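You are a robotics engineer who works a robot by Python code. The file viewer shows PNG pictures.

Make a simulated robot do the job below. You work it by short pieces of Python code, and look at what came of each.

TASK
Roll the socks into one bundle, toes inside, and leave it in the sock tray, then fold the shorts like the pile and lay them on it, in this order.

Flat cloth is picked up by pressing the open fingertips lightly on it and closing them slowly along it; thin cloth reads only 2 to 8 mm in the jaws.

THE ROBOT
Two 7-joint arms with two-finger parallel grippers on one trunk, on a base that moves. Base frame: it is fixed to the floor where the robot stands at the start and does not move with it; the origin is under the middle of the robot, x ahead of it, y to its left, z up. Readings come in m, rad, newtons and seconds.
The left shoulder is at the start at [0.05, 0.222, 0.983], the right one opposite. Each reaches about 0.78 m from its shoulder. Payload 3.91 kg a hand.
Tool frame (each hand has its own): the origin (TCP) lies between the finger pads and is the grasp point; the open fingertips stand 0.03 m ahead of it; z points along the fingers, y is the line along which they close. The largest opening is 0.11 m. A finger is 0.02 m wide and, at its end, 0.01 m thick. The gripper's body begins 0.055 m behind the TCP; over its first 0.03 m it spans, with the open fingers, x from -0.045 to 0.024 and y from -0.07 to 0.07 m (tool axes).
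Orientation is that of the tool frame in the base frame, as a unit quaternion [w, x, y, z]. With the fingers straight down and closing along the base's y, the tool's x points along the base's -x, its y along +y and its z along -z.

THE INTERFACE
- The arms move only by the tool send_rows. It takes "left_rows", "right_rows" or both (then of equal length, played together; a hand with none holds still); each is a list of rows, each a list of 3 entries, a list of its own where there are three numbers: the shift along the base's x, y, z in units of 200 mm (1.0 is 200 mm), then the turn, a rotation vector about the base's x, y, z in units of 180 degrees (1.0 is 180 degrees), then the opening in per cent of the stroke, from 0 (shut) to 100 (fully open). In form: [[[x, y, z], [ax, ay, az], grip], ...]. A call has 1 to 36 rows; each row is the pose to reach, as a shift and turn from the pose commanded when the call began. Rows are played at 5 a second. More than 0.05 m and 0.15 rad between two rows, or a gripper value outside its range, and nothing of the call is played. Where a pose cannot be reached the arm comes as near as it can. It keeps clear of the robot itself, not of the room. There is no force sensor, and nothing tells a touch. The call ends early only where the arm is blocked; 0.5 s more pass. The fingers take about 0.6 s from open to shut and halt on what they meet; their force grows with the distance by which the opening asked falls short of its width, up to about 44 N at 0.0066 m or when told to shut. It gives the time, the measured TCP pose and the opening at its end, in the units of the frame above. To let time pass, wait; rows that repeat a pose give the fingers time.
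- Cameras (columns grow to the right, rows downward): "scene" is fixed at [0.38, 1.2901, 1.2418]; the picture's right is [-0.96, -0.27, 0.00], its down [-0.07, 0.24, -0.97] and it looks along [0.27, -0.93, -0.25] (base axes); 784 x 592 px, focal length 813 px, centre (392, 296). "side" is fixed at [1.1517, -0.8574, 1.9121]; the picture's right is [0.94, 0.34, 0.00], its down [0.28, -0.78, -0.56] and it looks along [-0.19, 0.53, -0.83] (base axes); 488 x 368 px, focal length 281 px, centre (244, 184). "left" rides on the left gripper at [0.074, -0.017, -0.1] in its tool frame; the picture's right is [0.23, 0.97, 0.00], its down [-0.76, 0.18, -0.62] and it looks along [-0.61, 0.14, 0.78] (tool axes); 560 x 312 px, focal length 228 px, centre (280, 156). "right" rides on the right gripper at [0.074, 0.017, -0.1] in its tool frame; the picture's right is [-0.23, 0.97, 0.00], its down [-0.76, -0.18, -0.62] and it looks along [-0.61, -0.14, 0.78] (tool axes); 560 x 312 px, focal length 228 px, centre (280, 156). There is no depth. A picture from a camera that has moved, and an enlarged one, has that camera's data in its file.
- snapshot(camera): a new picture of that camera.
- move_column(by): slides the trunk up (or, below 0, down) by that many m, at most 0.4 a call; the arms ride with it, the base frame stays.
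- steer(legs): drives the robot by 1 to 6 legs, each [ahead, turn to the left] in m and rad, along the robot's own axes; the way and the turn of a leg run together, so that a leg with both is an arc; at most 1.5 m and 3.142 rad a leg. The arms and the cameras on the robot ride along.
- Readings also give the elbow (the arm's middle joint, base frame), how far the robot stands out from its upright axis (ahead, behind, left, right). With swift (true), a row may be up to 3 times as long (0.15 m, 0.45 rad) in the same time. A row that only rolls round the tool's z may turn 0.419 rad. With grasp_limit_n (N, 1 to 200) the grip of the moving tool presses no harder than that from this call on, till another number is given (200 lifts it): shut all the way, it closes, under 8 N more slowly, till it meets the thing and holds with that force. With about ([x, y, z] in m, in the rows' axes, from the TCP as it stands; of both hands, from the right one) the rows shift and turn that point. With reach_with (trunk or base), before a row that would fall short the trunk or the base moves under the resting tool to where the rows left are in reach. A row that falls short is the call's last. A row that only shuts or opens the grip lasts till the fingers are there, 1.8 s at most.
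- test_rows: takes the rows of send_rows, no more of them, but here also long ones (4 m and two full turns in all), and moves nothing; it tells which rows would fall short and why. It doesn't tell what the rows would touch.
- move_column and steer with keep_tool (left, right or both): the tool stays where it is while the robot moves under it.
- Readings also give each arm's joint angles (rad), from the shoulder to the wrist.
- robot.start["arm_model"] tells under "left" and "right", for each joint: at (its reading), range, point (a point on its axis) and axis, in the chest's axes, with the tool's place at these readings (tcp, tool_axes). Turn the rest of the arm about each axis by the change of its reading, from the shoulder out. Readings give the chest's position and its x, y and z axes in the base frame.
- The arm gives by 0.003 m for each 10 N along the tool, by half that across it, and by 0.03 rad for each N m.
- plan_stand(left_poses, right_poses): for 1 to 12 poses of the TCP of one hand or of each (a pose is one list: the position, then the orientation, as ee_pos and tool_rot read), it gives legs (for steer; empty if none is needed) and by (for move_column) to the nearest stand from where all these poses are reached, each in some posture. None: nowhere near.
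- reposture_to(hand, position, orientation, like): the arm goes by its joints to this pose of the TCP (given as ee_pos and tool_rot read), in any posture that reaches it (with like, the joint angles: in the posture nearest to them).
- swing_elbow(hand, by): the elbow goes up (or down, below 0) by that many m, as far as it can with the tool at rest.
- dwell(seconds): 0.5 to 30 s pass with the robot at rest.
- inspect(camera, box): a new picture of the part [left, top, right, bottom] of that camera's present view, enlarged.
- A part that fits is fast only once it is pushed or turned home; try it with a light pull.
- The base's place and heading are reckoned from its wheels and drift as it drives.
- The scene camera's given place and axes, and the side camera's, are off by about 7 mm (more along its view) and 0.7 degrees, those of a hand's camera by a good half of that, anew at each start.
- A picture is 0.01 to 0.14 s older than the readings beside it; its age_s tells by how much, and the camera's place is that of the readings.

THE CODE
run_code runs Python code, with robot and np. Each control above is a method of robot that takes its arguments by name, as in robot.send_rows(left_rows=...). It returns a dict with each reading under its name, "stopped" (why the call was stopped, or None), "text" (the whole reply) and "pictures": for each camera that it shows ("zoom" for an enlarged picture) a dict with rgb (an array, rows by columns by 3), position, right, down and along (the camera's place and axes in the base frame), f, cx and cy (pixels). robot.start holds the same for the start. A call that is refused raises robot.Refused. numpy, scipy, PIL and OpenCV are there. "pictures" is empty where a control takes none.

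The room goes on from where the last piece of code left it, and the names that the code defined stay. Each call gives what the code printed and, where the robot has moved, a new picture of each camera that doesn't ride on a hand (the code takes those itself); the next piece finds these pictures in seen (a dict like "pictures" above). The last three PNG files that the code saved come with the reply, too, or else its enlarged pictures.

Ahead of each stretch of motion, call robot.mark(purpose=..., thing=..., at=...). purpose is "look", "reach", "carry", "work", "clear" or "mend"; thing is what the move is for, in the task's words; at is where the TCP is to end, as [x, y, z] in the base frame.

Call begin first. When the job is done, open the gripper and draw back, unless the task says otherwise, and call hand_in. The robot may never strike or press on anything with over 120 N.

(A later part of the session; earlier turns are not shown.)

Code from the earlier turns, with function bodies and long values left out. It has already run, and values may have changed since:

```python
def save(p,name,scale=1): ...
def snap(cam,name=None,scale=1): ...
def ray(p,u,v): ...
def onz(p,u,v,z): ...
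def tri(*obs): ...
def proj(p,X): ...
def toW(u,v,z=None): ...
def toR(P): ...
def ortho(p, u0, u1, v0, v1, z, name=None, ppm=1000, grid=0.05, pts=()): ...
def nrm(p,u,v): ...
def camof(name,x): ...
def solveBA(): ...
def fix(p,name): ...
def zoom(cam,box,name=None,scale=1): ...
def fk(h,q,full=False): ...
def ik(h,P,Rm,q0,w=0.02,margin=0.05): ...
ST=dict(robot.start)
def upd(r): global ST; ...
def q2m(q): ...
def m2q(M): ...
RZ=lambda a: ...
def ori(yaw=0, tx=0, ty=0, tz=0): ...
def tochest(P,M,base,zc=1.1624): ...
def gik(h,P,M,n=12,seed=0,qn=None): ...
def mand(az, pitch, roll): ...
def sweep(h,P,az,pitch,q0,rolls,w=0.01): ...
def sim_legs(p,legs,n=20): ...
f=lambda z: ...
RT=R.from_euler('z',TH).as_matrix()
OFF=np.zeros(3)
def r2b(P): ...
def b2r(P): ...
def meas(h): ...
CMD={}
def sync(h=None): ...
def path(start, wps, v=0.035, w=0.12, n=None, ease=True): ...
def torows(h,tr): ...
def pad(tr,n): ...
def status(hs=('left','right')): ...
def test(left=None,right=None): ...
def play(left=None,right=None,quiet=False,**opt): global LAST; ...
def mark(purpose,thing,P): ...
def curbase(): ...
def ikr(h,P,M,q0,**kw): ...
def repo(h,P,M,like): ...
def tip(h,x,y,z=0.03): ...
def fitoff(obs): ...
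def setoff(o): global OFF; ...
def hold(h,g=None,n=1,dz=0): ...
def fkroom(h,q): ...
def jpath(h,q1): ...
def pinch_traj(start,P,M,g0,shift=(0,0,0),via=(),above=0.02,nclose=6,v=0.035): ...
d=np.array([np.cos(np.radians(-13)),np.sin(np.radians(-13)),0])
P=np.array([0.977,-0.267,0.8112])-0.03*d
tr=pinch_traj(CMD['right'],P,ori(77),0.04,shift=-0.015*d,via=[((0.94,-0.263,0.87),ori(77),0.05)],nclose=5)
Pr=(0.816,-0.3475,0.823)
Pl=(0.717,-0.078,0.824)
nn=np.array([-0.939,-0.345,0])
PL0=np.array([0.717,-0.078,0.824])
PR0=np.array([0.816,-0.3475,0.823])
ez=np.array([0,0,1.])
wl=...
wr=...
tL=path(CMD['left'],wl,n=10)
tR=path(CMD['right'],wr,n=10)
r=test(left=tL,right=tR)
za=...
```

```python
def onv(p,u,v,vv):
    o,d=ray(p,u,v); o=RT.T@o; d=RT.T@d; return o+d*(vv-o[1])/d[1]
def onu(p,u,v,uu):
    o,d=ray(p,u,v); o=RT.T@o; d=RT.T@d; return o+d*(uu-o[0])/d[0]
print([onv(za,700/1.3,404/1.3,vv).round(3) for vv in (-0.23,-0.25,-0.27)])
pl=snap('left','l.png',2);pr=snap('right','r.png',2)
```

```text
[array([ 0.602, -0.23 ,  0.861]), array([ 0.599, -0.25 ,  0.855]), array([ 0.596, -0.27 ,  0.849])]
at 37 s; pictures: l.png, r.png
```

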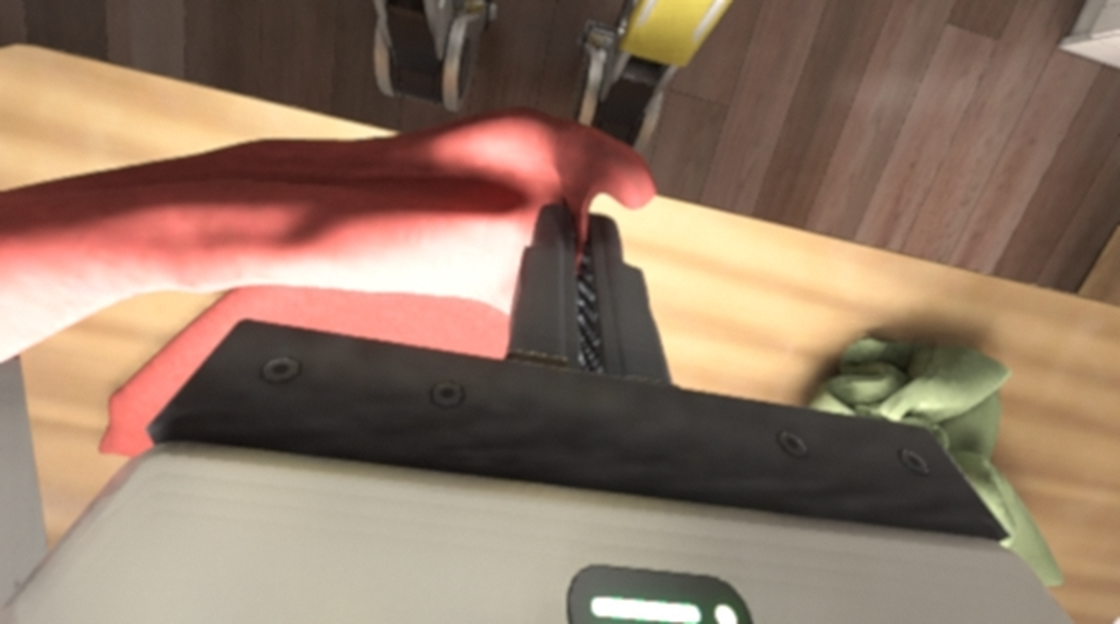

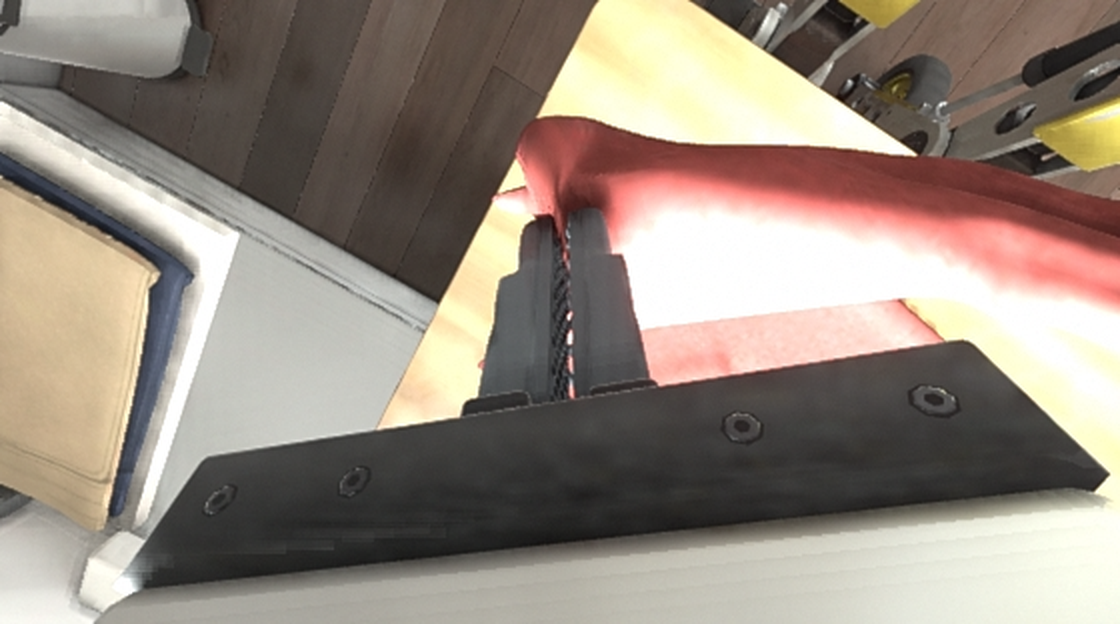

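```python
mark('carry','far sock onto the near sock',PR0)
pts=[(0.10,0.10,20),(0.078,0.068,18),(0.045,0.04,12),(0.015,0.016,5),(-0.002,0.0,0)]
tL=path(CMD['left'],[(PL0+a*nn+b*ez,ori(-6+c*0.3,0,c),None) for a,b,c in pts],n=13)
tR=path(CMD['right'],[(PR0+a*nn+b*ez,ori(48-c*0.3,0,c),None) for a,b,c in pts],n=13)
play(left=tL,right=tR)
za=zoom('scene',[270,290,470,440],'z1.png',1.3)
zb=zoom('side',[205,105,310,192],'z2.png',2)
pl=snap('left','l.png',2)
```

```text
left P [ 0.7192 -0.0769  0.8235] err [ 0.3  0.4 -0.5] ang 0.2 grip 0.0035 q [ 1.17  0.53 -1.65  1.94  1.14 -1.44  1.36]
right P [ 0.8187 -0.3478  0.8225] err [ 0.8 -1.  -0.5] ang 0.3 grip 0.003 q [ 1.27  0.74 -1.65  1.65  1.32 -1.31  0.1 ]
t 39.7 chest [ 0.371 -0.149  1.163]
at 40 s; pictures: scene, side, z1.png, z2.png, l.png
```

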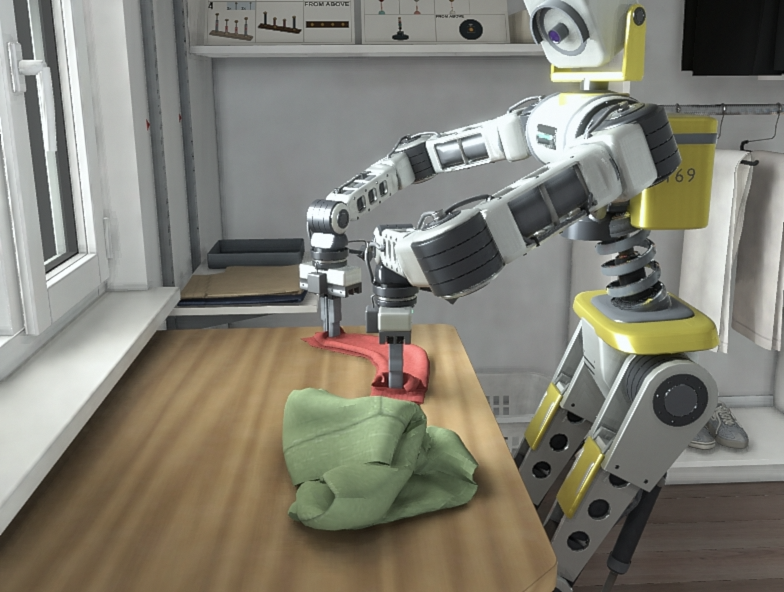

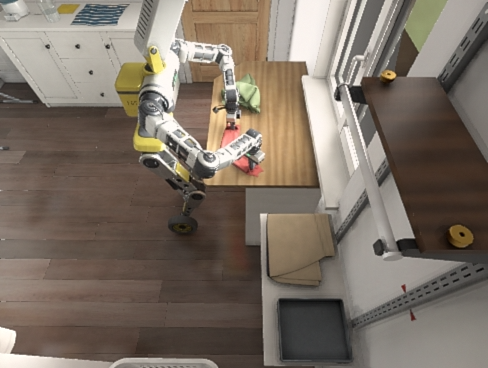

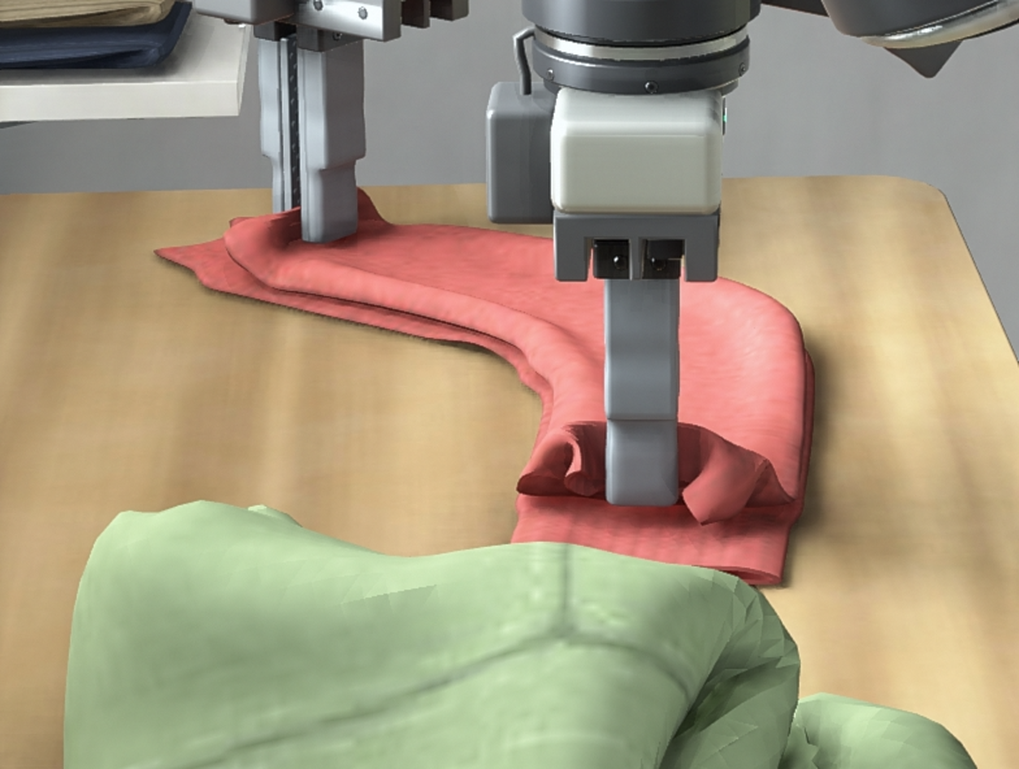

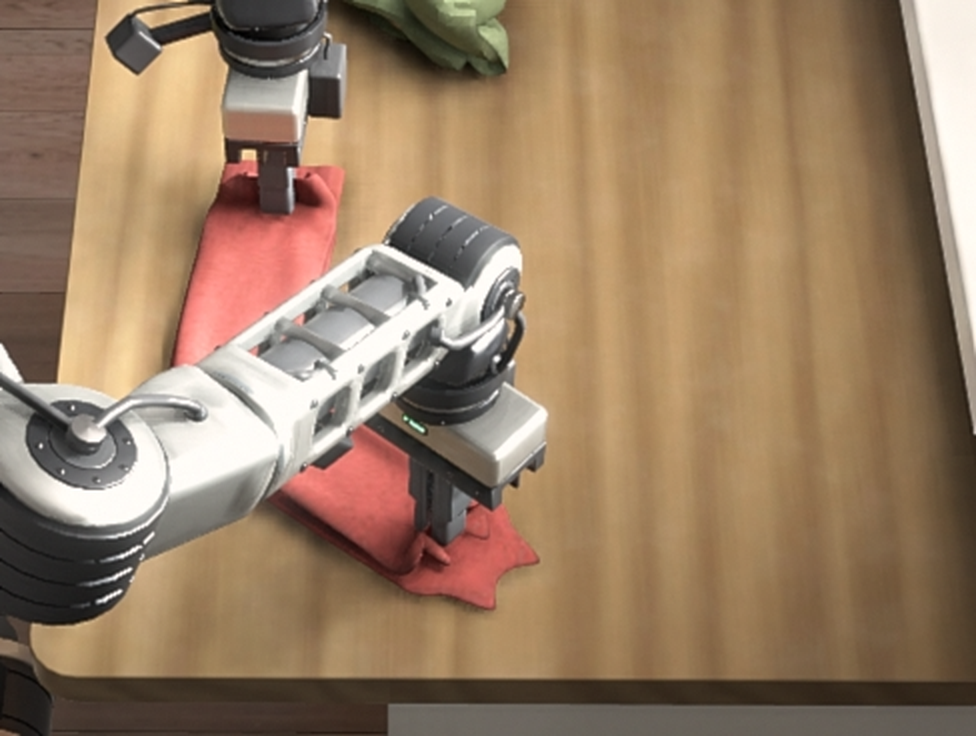

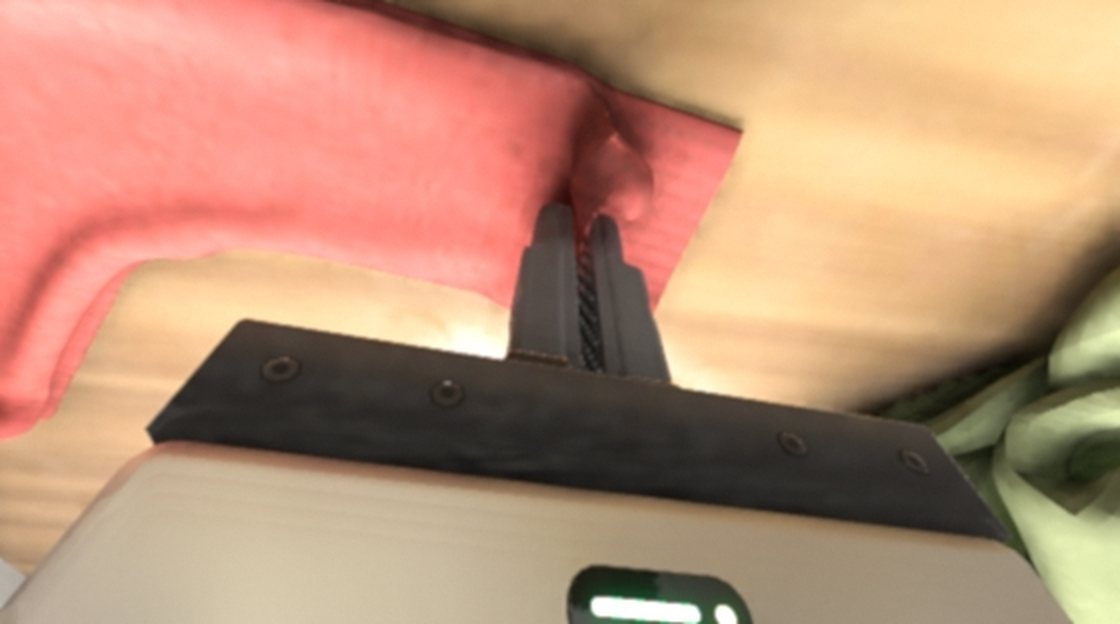

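```python
dl=np.array([0.105,0.995,0]); dr=np.array([0.743,-0.669,0])
PL,ML,_=CMD['left'];PR,MR,_=CMD['right']
mark('clear','upper sock',(0.80,-0.41,0.98))
tL=[(PL+dl*0.026*t,ML,0.056*t) for t in (0.25,0.5,0.75,1)]
tR=[(PR+dr*0.024*t,MR,0.052*t) for t in (0.25,0.5,0.75,1)]
tR+=path(tR[-1],[((0.835,-0.368,0.87),ori(44),0.06),((0.80,-0.41,0.98),ori(15),0.09)])
play(left=tL,right=tR)
za=zoom('scene',[270,290,470,440],'z1.png',1.3)
zb=zoom('side',[205,105,310,192],'z2.png',2)
pl=snap('left','l.png',2)
```

```text
left P [ 0.7214 -0.051   0.8245] err [-0.2  0.4  0.5] ang 0.3 grip 0.0564 q [ 1.17  0.62 -1.65  1.98  1.14 -1.42  1.31]
right P [ 0.8    -0.4097  0.9798] err [-0.   0.3 -0.2] ang 0.3 grip 0.0897 q [ 1.5   1.   -1.47  1.86  1.55 -1.62  0.59]
t 43.5 chest [ 0.372 -0.149  1.165]
at 44 s; pictures: scene, side, z1.png, z2.png, l.png
```

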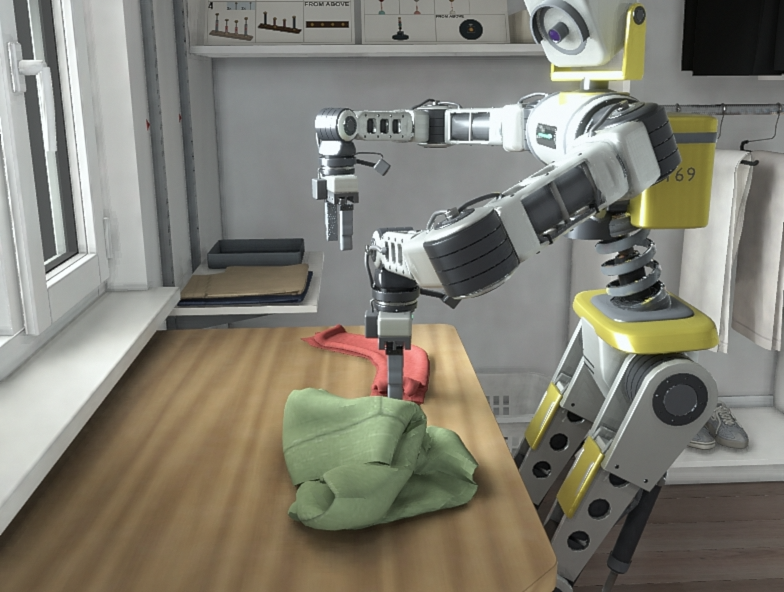

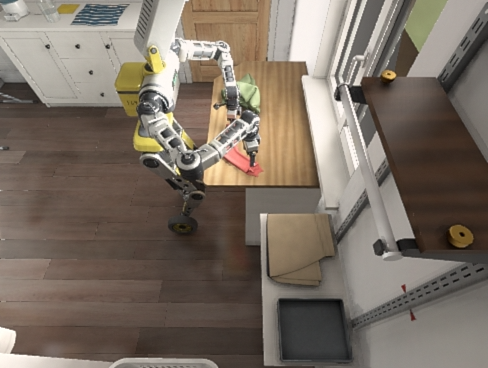

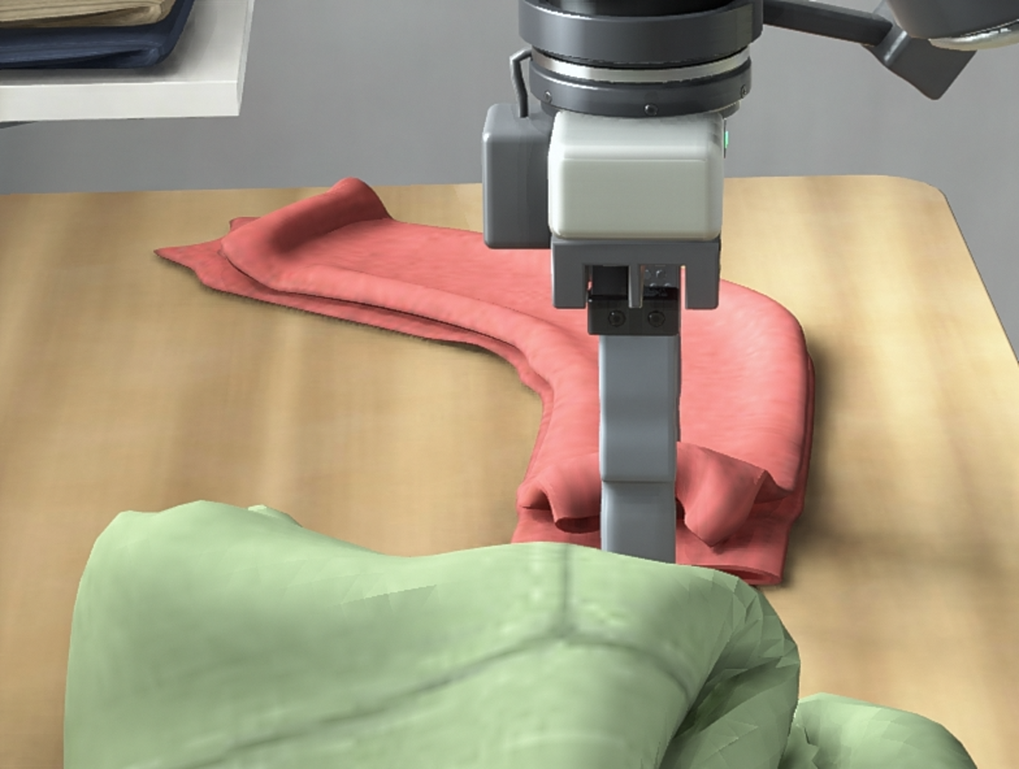

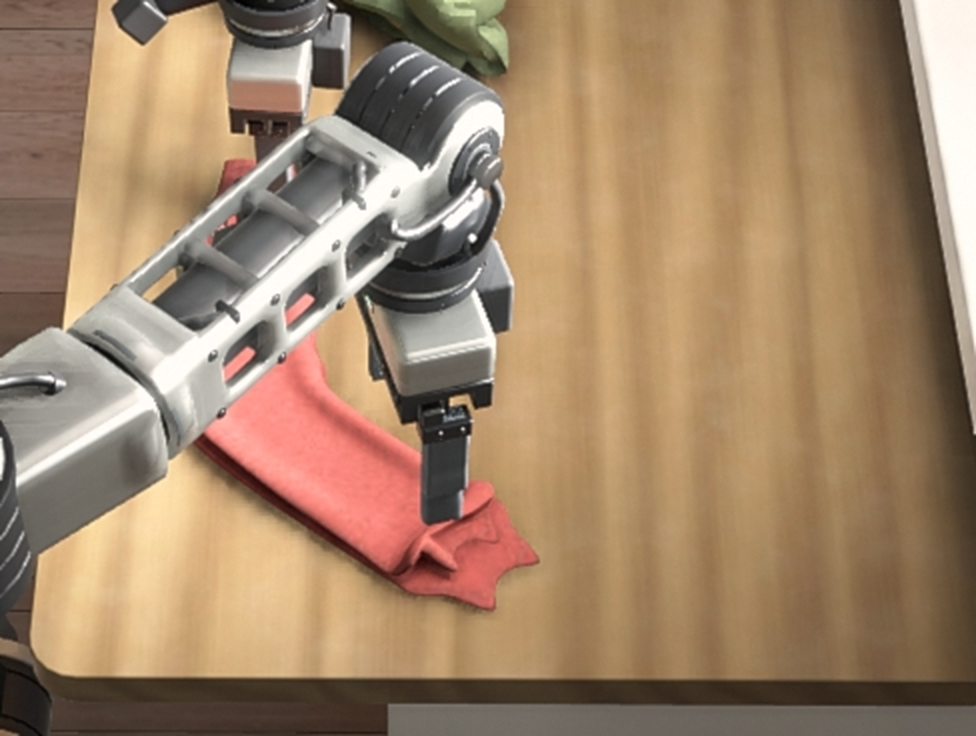

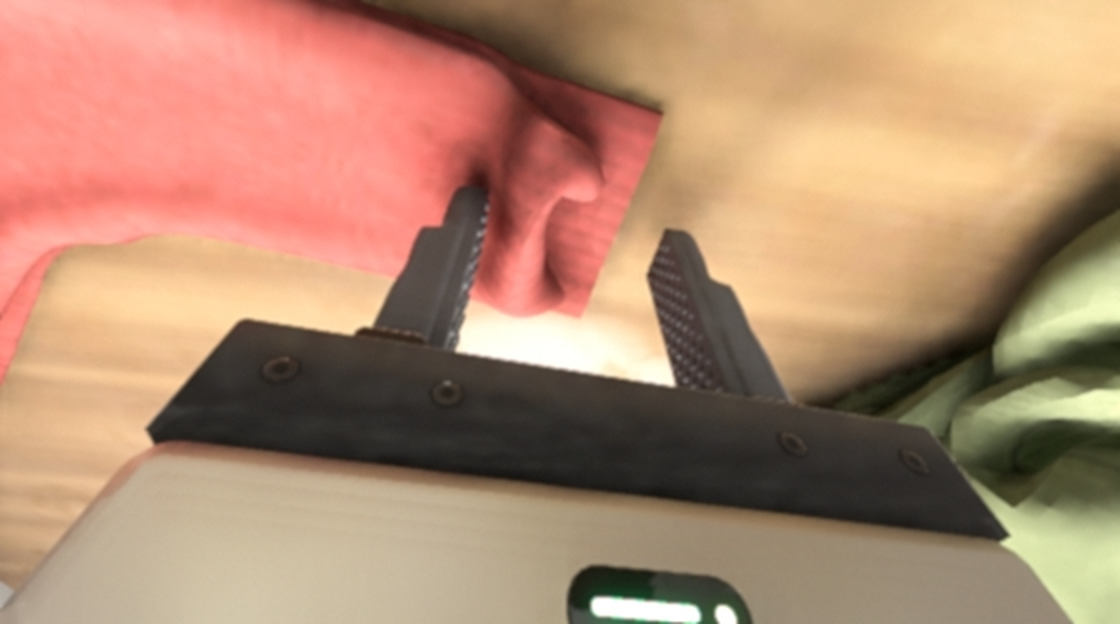

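```python
P=np.array([0.7217,-0.050,0.8115]);M=ori(-6,4.5)
mark('reach','both sock cuffs',P)
P0,M0,g0=CMD['left']
tr=path(CMD['left'],[(P,M,0.056)],n=3,ease=False)+[(P,M,g) for g in np.linspace(0.048,0,7)]
play(left=tr)
za=zoom('scene',[340,330,470,430],'z1.png',1.3)
pl=snap('left','l.png',2)
```

```text
left P [ 0.7224 -0.0512  0.8141] err [ 0.7 -1.2  2.6] ang 0.6 grip 0.0077 q [ 1.13  0.66 -1.63  1.97  1.13 -1.33  1.26]
t 51.9 chest [ 0.371 -0.149  1.165]
at 52 s; pictures: scene, side, z1.png, l.png
```

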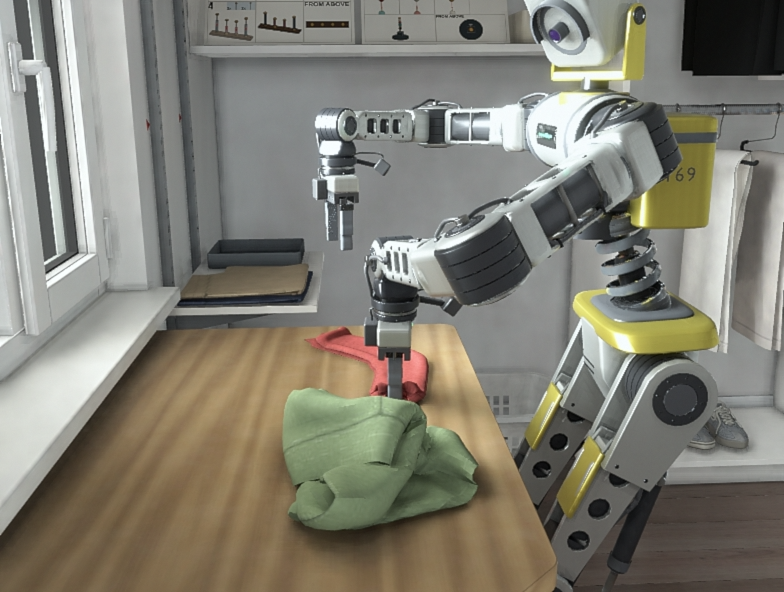

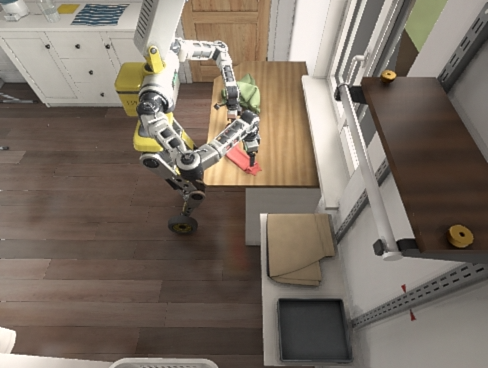

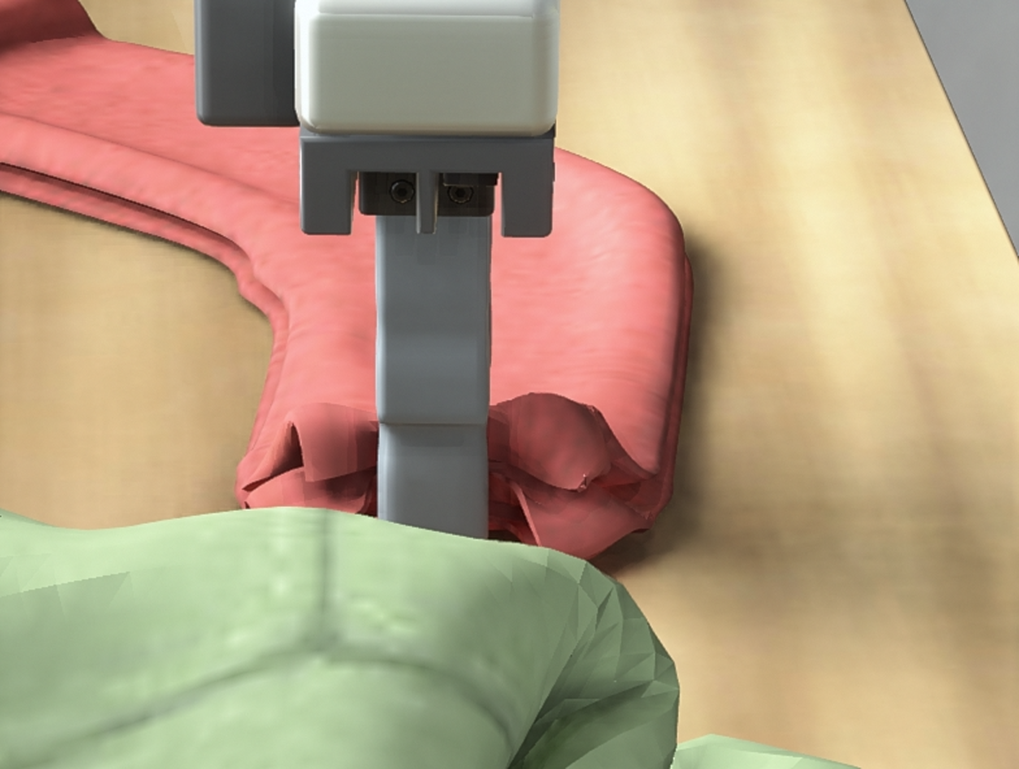

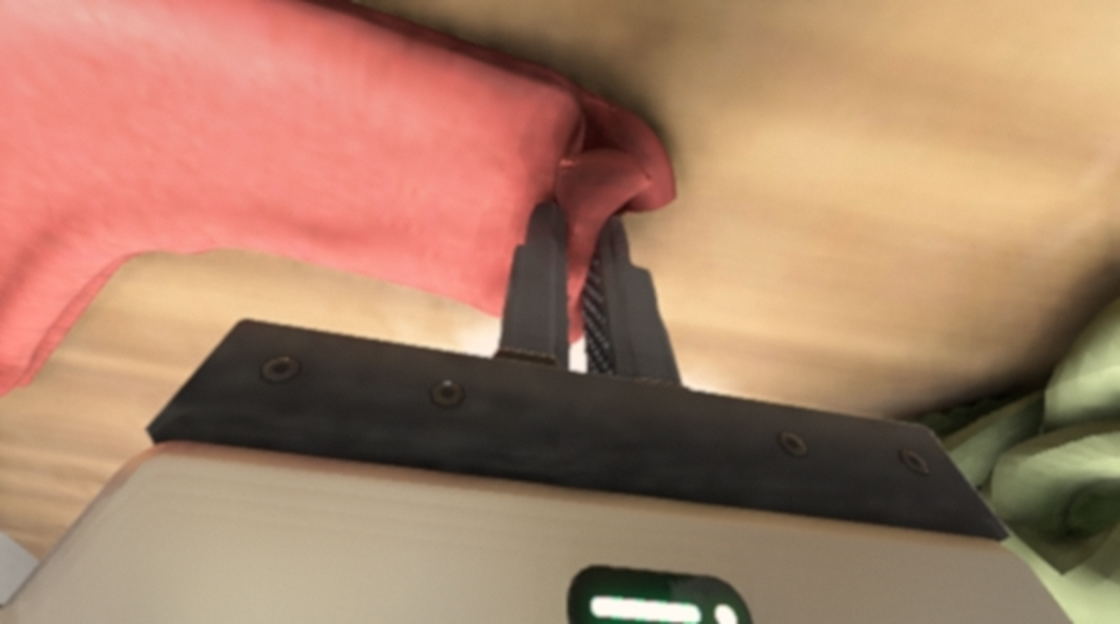

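```python
Pe=(0.90,-0.05,1.32)
tr=path(CMD['left'],[((0.728,-0.075,0.88),ori(-6,0),None),((0.76,-0.13,1.03),ori(-20,-5),None),((0.82,-0.13,1.18),ori(-60,-15),None),((0.87,-0.085,1.28),ori(-105,-32),None),(Pe,ori(-135,-42),None)],v=0.035,w=0.12)
print(len(tr)); r=test(left=tr)
if 'every row' in r['text']:
    mark('work','socks: lift the pair to roll it',Pe)
    play(left=tr)
    za=zoom('scene',[100,0,460,370],'z1.png',1.3)
    zb=zoom('side',[215,20,335,170],'z2.png',2)
```

```text
26
every row is in reach
left P [ 0.9    -0.0485  1.3192] err [ 0.   1.5 -0.8] ang 0.1 grip 0.0071 q [ 2.01  0.55 -1.21  1.31  1.74 -1.49 -1.45]
t 57.7 chest [ 0.371 -0.149  1.163]
at 58 s; pictures: scene, side, z1.png, z2.png
```

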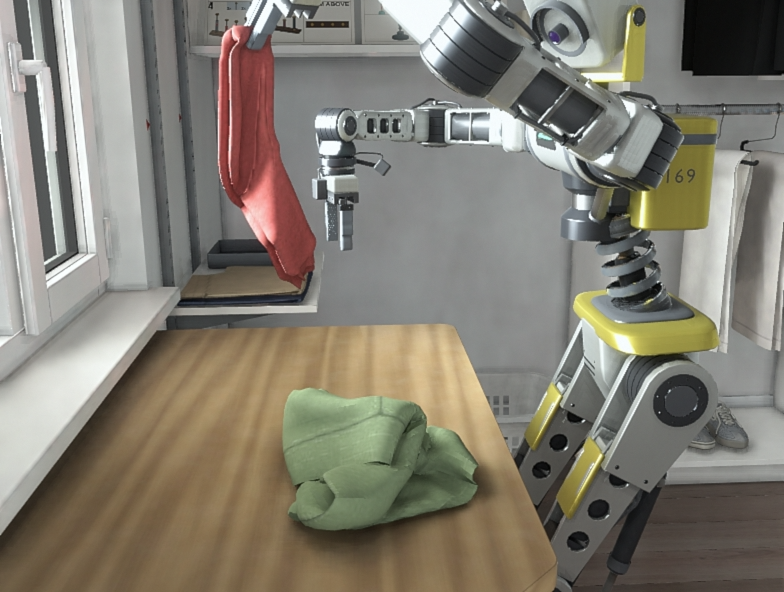

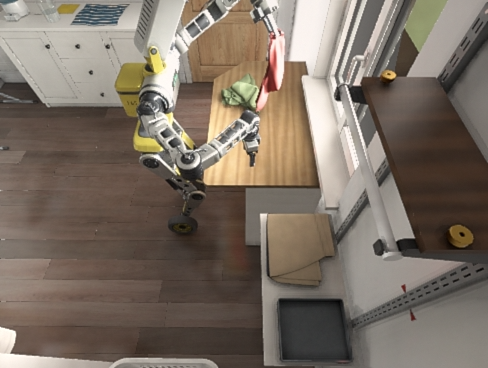

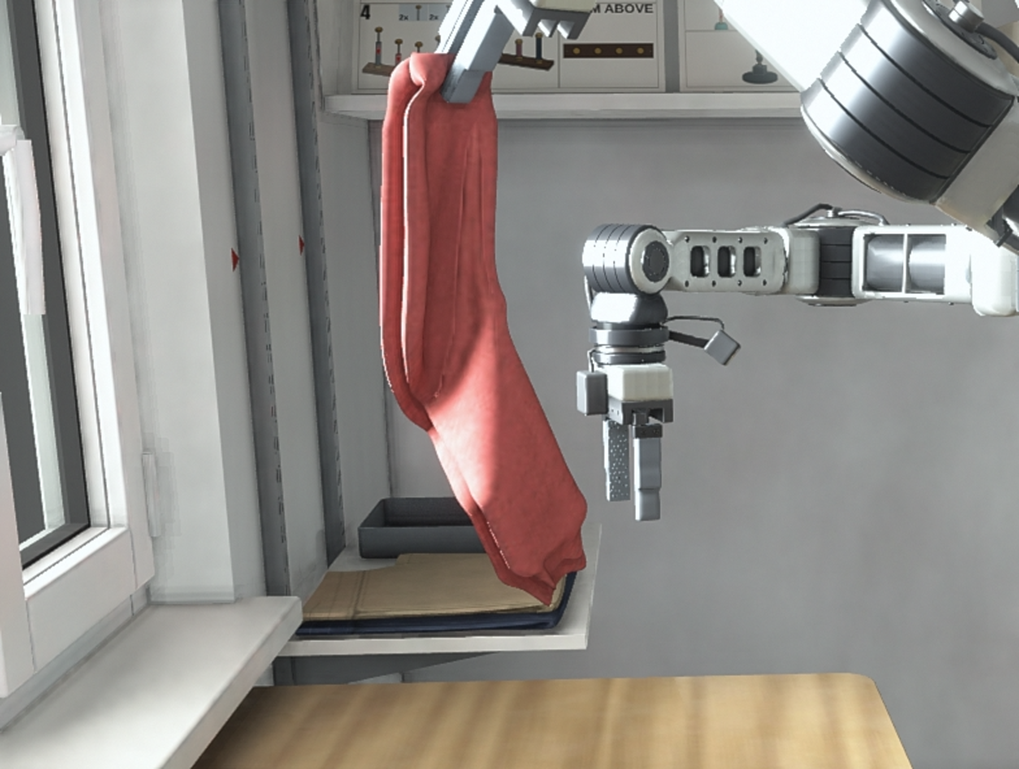

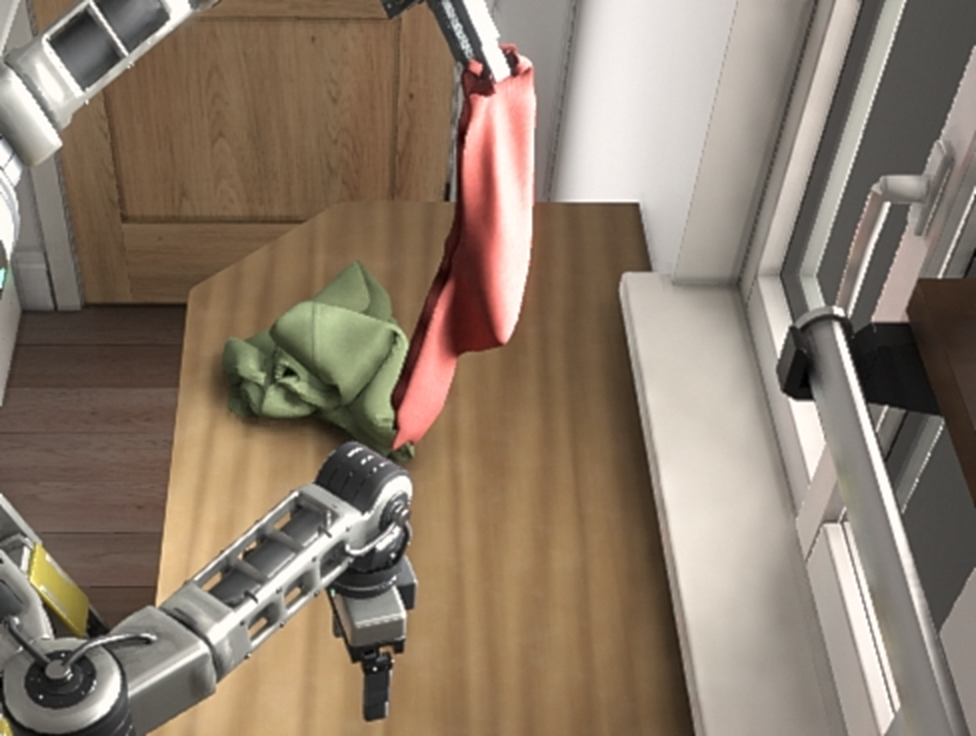

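```python
za=zoom('scene',[190,130,380,300],'z1.png',1.3)
zb=zoom('side',[240,60,305,118],'z2.png',2)
pl=snap('left','l.png',2)
def epi(pa,uv,pb,zs):
    return [(z,(2*proj(pb,onz(pa,*uv,z))).round(0)) for z in zs]
```

```text
at 59 s; pictures: z1.png, z2.png, l.png
```

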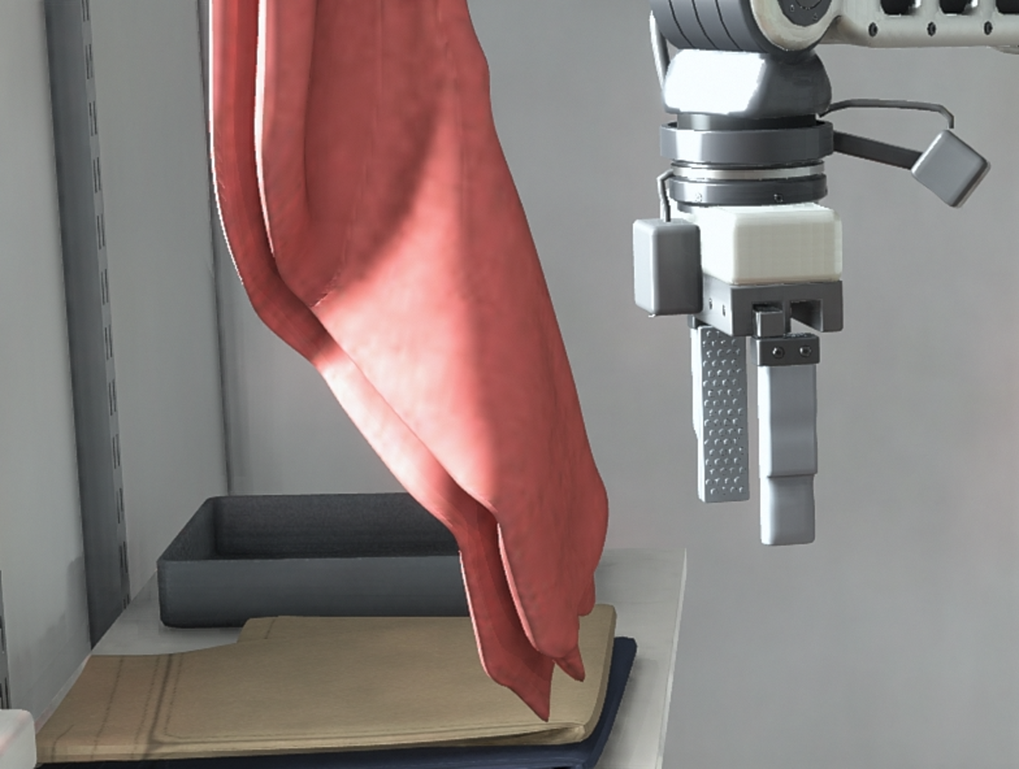

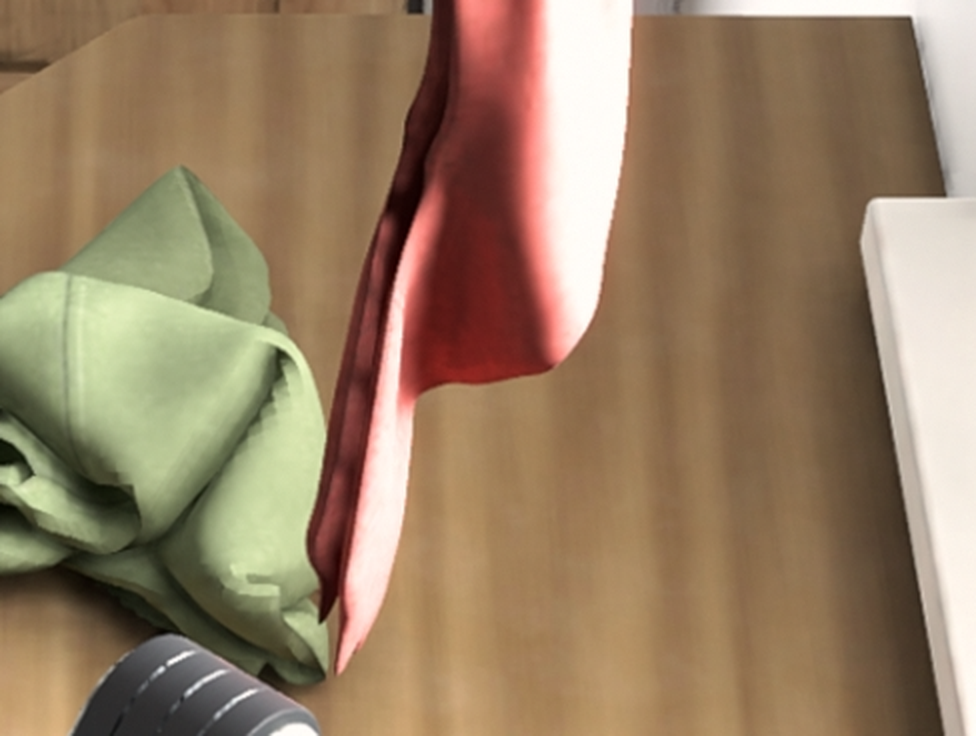

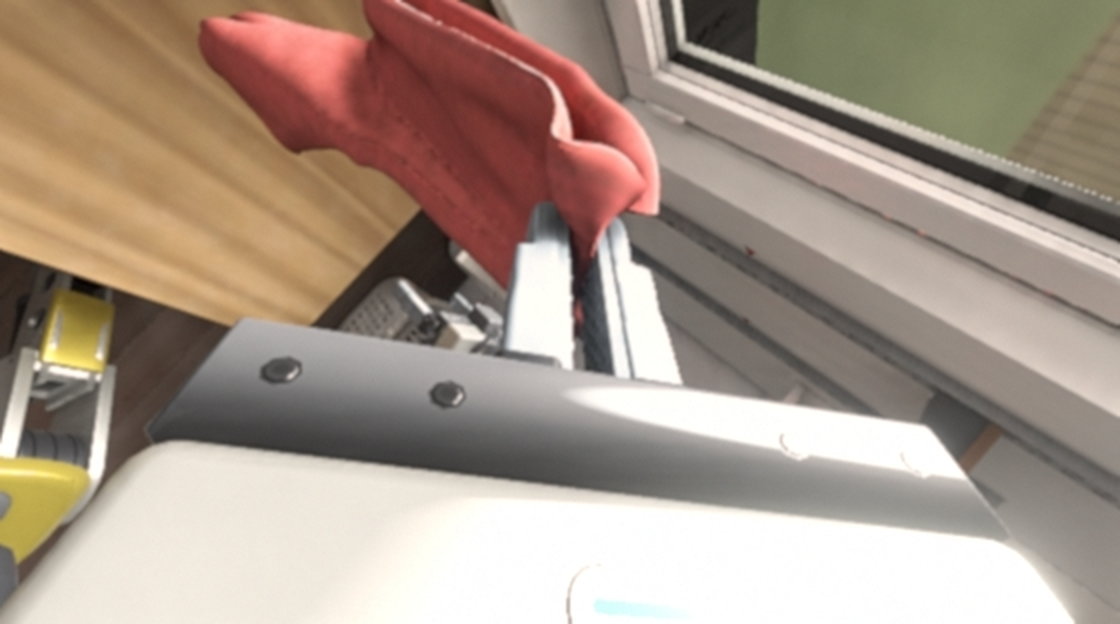

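```python
def epv(pa,uv,pb,vs,sc=2):
    out=[]
    for vv in vs:
        X=onv(pa,*uv,vv); out.append((X.round(3).tolist(),(sc*proj(pb,RT@X)).round(0).tolist(),(2*proj(pl,RT@(X-OFF))+[21,-10]).round(0).tolist()))
    return out
for n,uv in dict(Aouter=(547,721),Bhorn=(583,681),innerhorn=(592,613),innersh=(607,505),outersh=(497,515),corner=(490,75),heel=(245,285)).items():
    print(n)
    for o in epv(za,np.array(uv)/1.3,zb,(-0.18,-0.15,-0.12,-0.09,-0.06,-0.03)): print('   ',o)
```

```text
Aouter
    ([0.878, -0.18, 0.925], [369.0, 814.0], [341.0, 119.0])
    ([0.876, -0.15, 0.933], [363.0, 745.0], [316.0, 100.0])
    ([0.874, -0.12, 0.94], [356.0, 678.0], [286.0, 79.0])
    ([0.872, -0.09, 0.948], [349.0, 612.0], [252.0, 53.0])
    ([0.87, -0.06, 0.955], [343.0, 546.0], [210.0, 23.0])
    ([0.868, -0.03, 0.963], [337.0, 482.0], [160.0, -14.0])
Bhorn
    ([0.864, -0.18, 0.939], [337.0, 787.0], [338.0, 135.0])
    ([0.863, -0.15, 0.947], [331.0, 719.0], [312.0, 117.0])
    ([0.861, -0.12, 0.954], [326.0, 652.0], [281.0, 96.0])
    ([0.86, -0.09, 0.961], [320.0, 586.0], [246.0, 71.0])
    ([0.858, -0.06, 0.968], [315.0, 521.0], [203.0, 41.0])
    ([0.857, -0.03, 0.975], [309.0, 457.0], [151.0, 5.0])
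innerhorn
    ([0.86, -0.18, 0.964], [330.0, 739.0], [346.0, 149.0])
    ([0.859, -0.15, 0.97], [324.0, 672.0], [319.0, 131.0])
    ([0.858, -0.12, 0.977], [318.0, 605.0], [288.0, 110.0])
    ([0.856, -0.09, 0.984], [313.0, 540.0], [252.0, 85.0])
    ([0.855, -0.06, 0.99], [308.0, 475.0], [208.0, 56.0])
    ([0.853, -0.03, 0.997], [302.0, 412.0], [154.0, 19.0])
innersh
    ([0.854, -0.18, 1.002], [316.0, 662.0], [358.0, 174.0])
    ([0.853, -0.15, 1.008], [311.0, 595.0], [331.0, 156.0])
    ([0.852, -0.12, 1.013], [306.0, 530.0], [299.0, 135.0])
    ([0.85, -0.09, 1.019], [301.0, 466.0], [261.0, 111.0])
    ([0.849, -0.06, 1.025], [296.0, 402.0], [216.0, 81.0])
    ([0.848, -0.03, 1.03], [291.0, 340.0], [159.0, 44.0])
outersh
    ([0.892, -0.18, 0.999], [419.0, 667.0], [387.0, 140.0])
    ([0.89, -0.15, 1.005], [410.0, 600.0], [362.0, 121.0])
    ([0.888, -0.12, 1.011], [401.0, 535.0], [332.0, 98.0])
    ([0.886, -0.09, 1.016], [393.0, 471.0], [296.0, 71.0])
    ([0.884, -0.06, 1.022], [385.0, 407.0], [253.0, 38.0])
    ([0.881, -0.03, 1.028], [377.0, 345.0], [201.0, -2.0])
corner
    ([0.889, -0.18, 1.15], [436.0, 324.0], [479.0, 231.0])
    ([0.887, -0.15, 1.152], [426.0, 263.0], [453.0, 213.0])
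    ([0.885, -0.12, 1.154], [416.0, 203.0], [422.0, 192.0])
    ([0.882, -0.09, 1.156], [406.0, 145.0], [385.0, 165.0])
    ([0.88, -0.06, 1.158], [397.0, 88.0], [337.0, 132.0])
    ([0.878, -0.03, 1.161], [387.0, 33.0], [276.0, 89.0])
heel
    ([0.974, -0.18, 1.08], [665.0, 489.0], [504.0, 106.0])
    ([0.97, -0.15, 1.084], [647.0, 425.0], [483.0, 82.0])
    ([0.966, -0.12, 1.088], [630.0, 363.0], [458.0, 55.0])
    ([0.962, -0.09, 1.092], [614.0, 301.0], [427.0, 21.0])
    ([0.958, -0.06, 1.095], [597.0, 241.0], [390.0, -21.0])
    ([0.954, -0.03, 1.099], [581.0, 182.0], [343.0, -73.0])
at 59 s; pictures: none, as the robot has not moved
```

```python
def simik(h,tr,q=None,w=0.02,every=3):
    q=np.array(ST[h+'_joint angles']) if q is None else q
    for i,(P,M,g) in enumerate(tr):
        q,e,ea=ikr(h,P,M,q,w=w)
        if i%every==0 or i==len(tr)-1: print(i,q.round(2),round(e,3),round(ea,3))
    return q
az,pit=62,13
C=np.array([0.866,-0.082,0.995]); ax=mand(az,pit,0)[:,2]
for r0 in (-135,-110):
    tr=path(CMD['right'],[(C-0.12*ax,mand(az,pit,r0),0.1),(C,None,None)])
    print(len(tr)); q=simik('right',tr,every=5)
    sub=tr[1::2]+[tr[-1]]
    for tot in (330,400,460):
        rows=sub+[(C,mand(az,pit,r0+a),0) for a in np.linspace(0,tot,16)[1:]]
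        print(r0,tot,len(sub),end=' '); test(right=rows)
```

```text
17
0 [ 1.53  1.01 -1.48  1.87  1.57 -1.59  0.58] 0.0 0.0
5 [ 1.41  1.13 -1.35  2.06  1.65 -1.08  0.61] 0.0 0.0
10 [ 1.15  1.04 -1.32  2.15  1.35 -0.42  0.77] 0.0 0.0
15 [ 0.95  0.53 -1.21  1.81  0.9  -0.36  0.94] 0.0 0.0
16 [ 0.96  0.49 -1.22  1.77  0.9  -0.35  0.94] 0.0 0.0
-135 330 9 right hand would fall short: row 17 (row 17: the arm would meet the robot's body; short by 0.0 m and 0.14 rad; another posture of the arm reaches the last pose; with reach_with the robot looks for a place from which the rows are in reach)
-135 400 9 every row is in reach
-135 460 9 every row is in reach
17
0 [ 1.52  1.   -1.48  1.86  1.58 -1.59  0.59] 0.0 0.0
5 [ 1.4   1.12 -1.34  2.    1.75 -1.12  0.7 ] 0.0 0.0
10 [ 1.16  1.04 -1.33  2.12  1.51 -0.43  1.  ] 0.0 0.0
15 [ 0.92  0.52 -1.18  1.81  0.92 -0.38  1.34] 0.0 0.0
16 [ 0.93  0.48 -1.19  1.77  0.92 -0.37  1.33] 0.0 0.0
-110 330 9 right hand would fall short: row 16 (row 16: the arm would meet the robot's body; short by 0.0 m and 0.209 rad; another posture of the arm reaches the last pose; with reach_with the robot looks for a place from which the rows are in reach)
-110 400 9 every row is in reach
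-110 460 9 right hand would fall short: row 14 (row 14: the arm would meet the robot's body; short by 0.0 m and 0.175 rad; another posture of the arm reaches the last pose; with reach_with the robot looks for a place from which the rows are in reach)
at 59 s; pictures: scene, side
```

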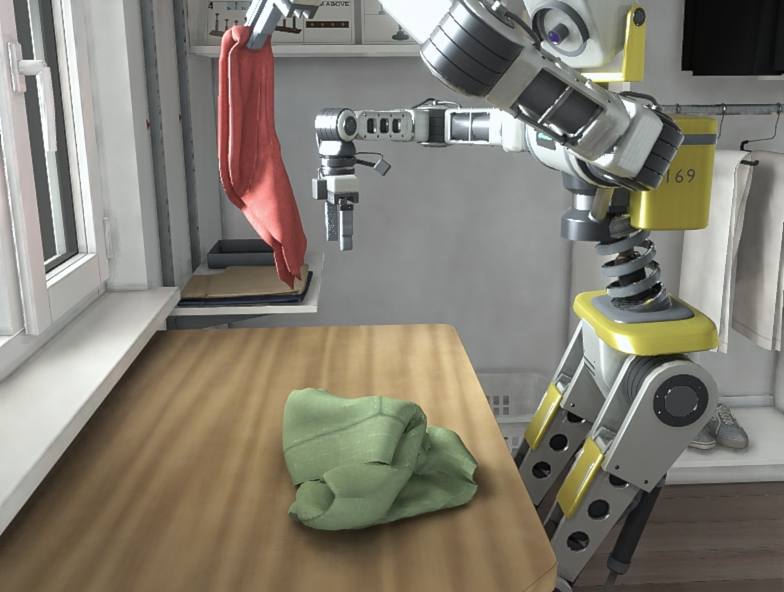

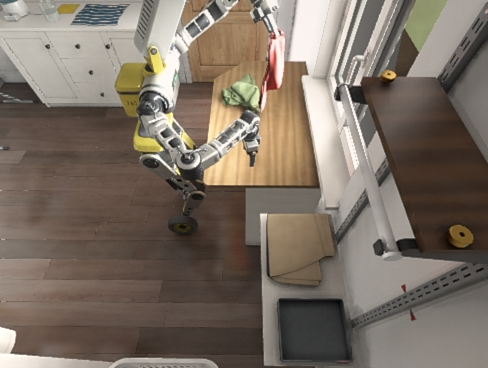

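```python
az,pit=50,13
C=np.array([0.866,-0.082,0.995]); ax=mand(az,pit,0)[:,2]
for r0 in (-495,-485,-475):
    q,e,ea=ikr('right',C-0.11*ax,mand(az,pit,r0),[1.94,0.15,-2.45,2.1,-0.5,-0.6,-2.9],w=0.01); q2,e2,ea2=ikr('right',C,mand(az,pit,r0),q,w=0.01)
    print(r0,q.round(2),round(e,4),round(ea,3),q2.round(2),round(e2,4),round(ea2,3),fkroom('right',q2)[2][3].round(2))
za=zoom('scene',[190,130,380,300],'z1.png',1.3)
zb=zoom('side',[240,60,305,118],'z2.png',2)
pl=snap('left','l.png',2)
```

```text
-495 [ 2.04  0.51 -2.52  2.23 -0.69 -0.79 -2.95] 0.0041 0.044 [ 1.9   0.2  -2.4   1.86 -0.53 -0.75 -2.93] 0.0 0.0 [ 0.7  -0.42  1.24]
-485 [ 2.03  0.52 -2.5   2.26 -0.62 -0.82 -2.88] 0.0 0.0 [ 1.87  0.23 -2.37  1.86 -0.53 -0.73 -2.81] 0.0 0.0 [ 0.7  -0.43  1.24]
-475 [ 1.98  0.56 -2.44  2.26 -0.59 -0.78 -2.78] 0.0 0.0 [ 1.83  0.27 -2.32  1.86 -0.51 -0.7  -2.71] 0.0 0.0 [ 0.7  -0.44  1.22]
at 59 s; pictures: z1.png, z2.png, l.png
```

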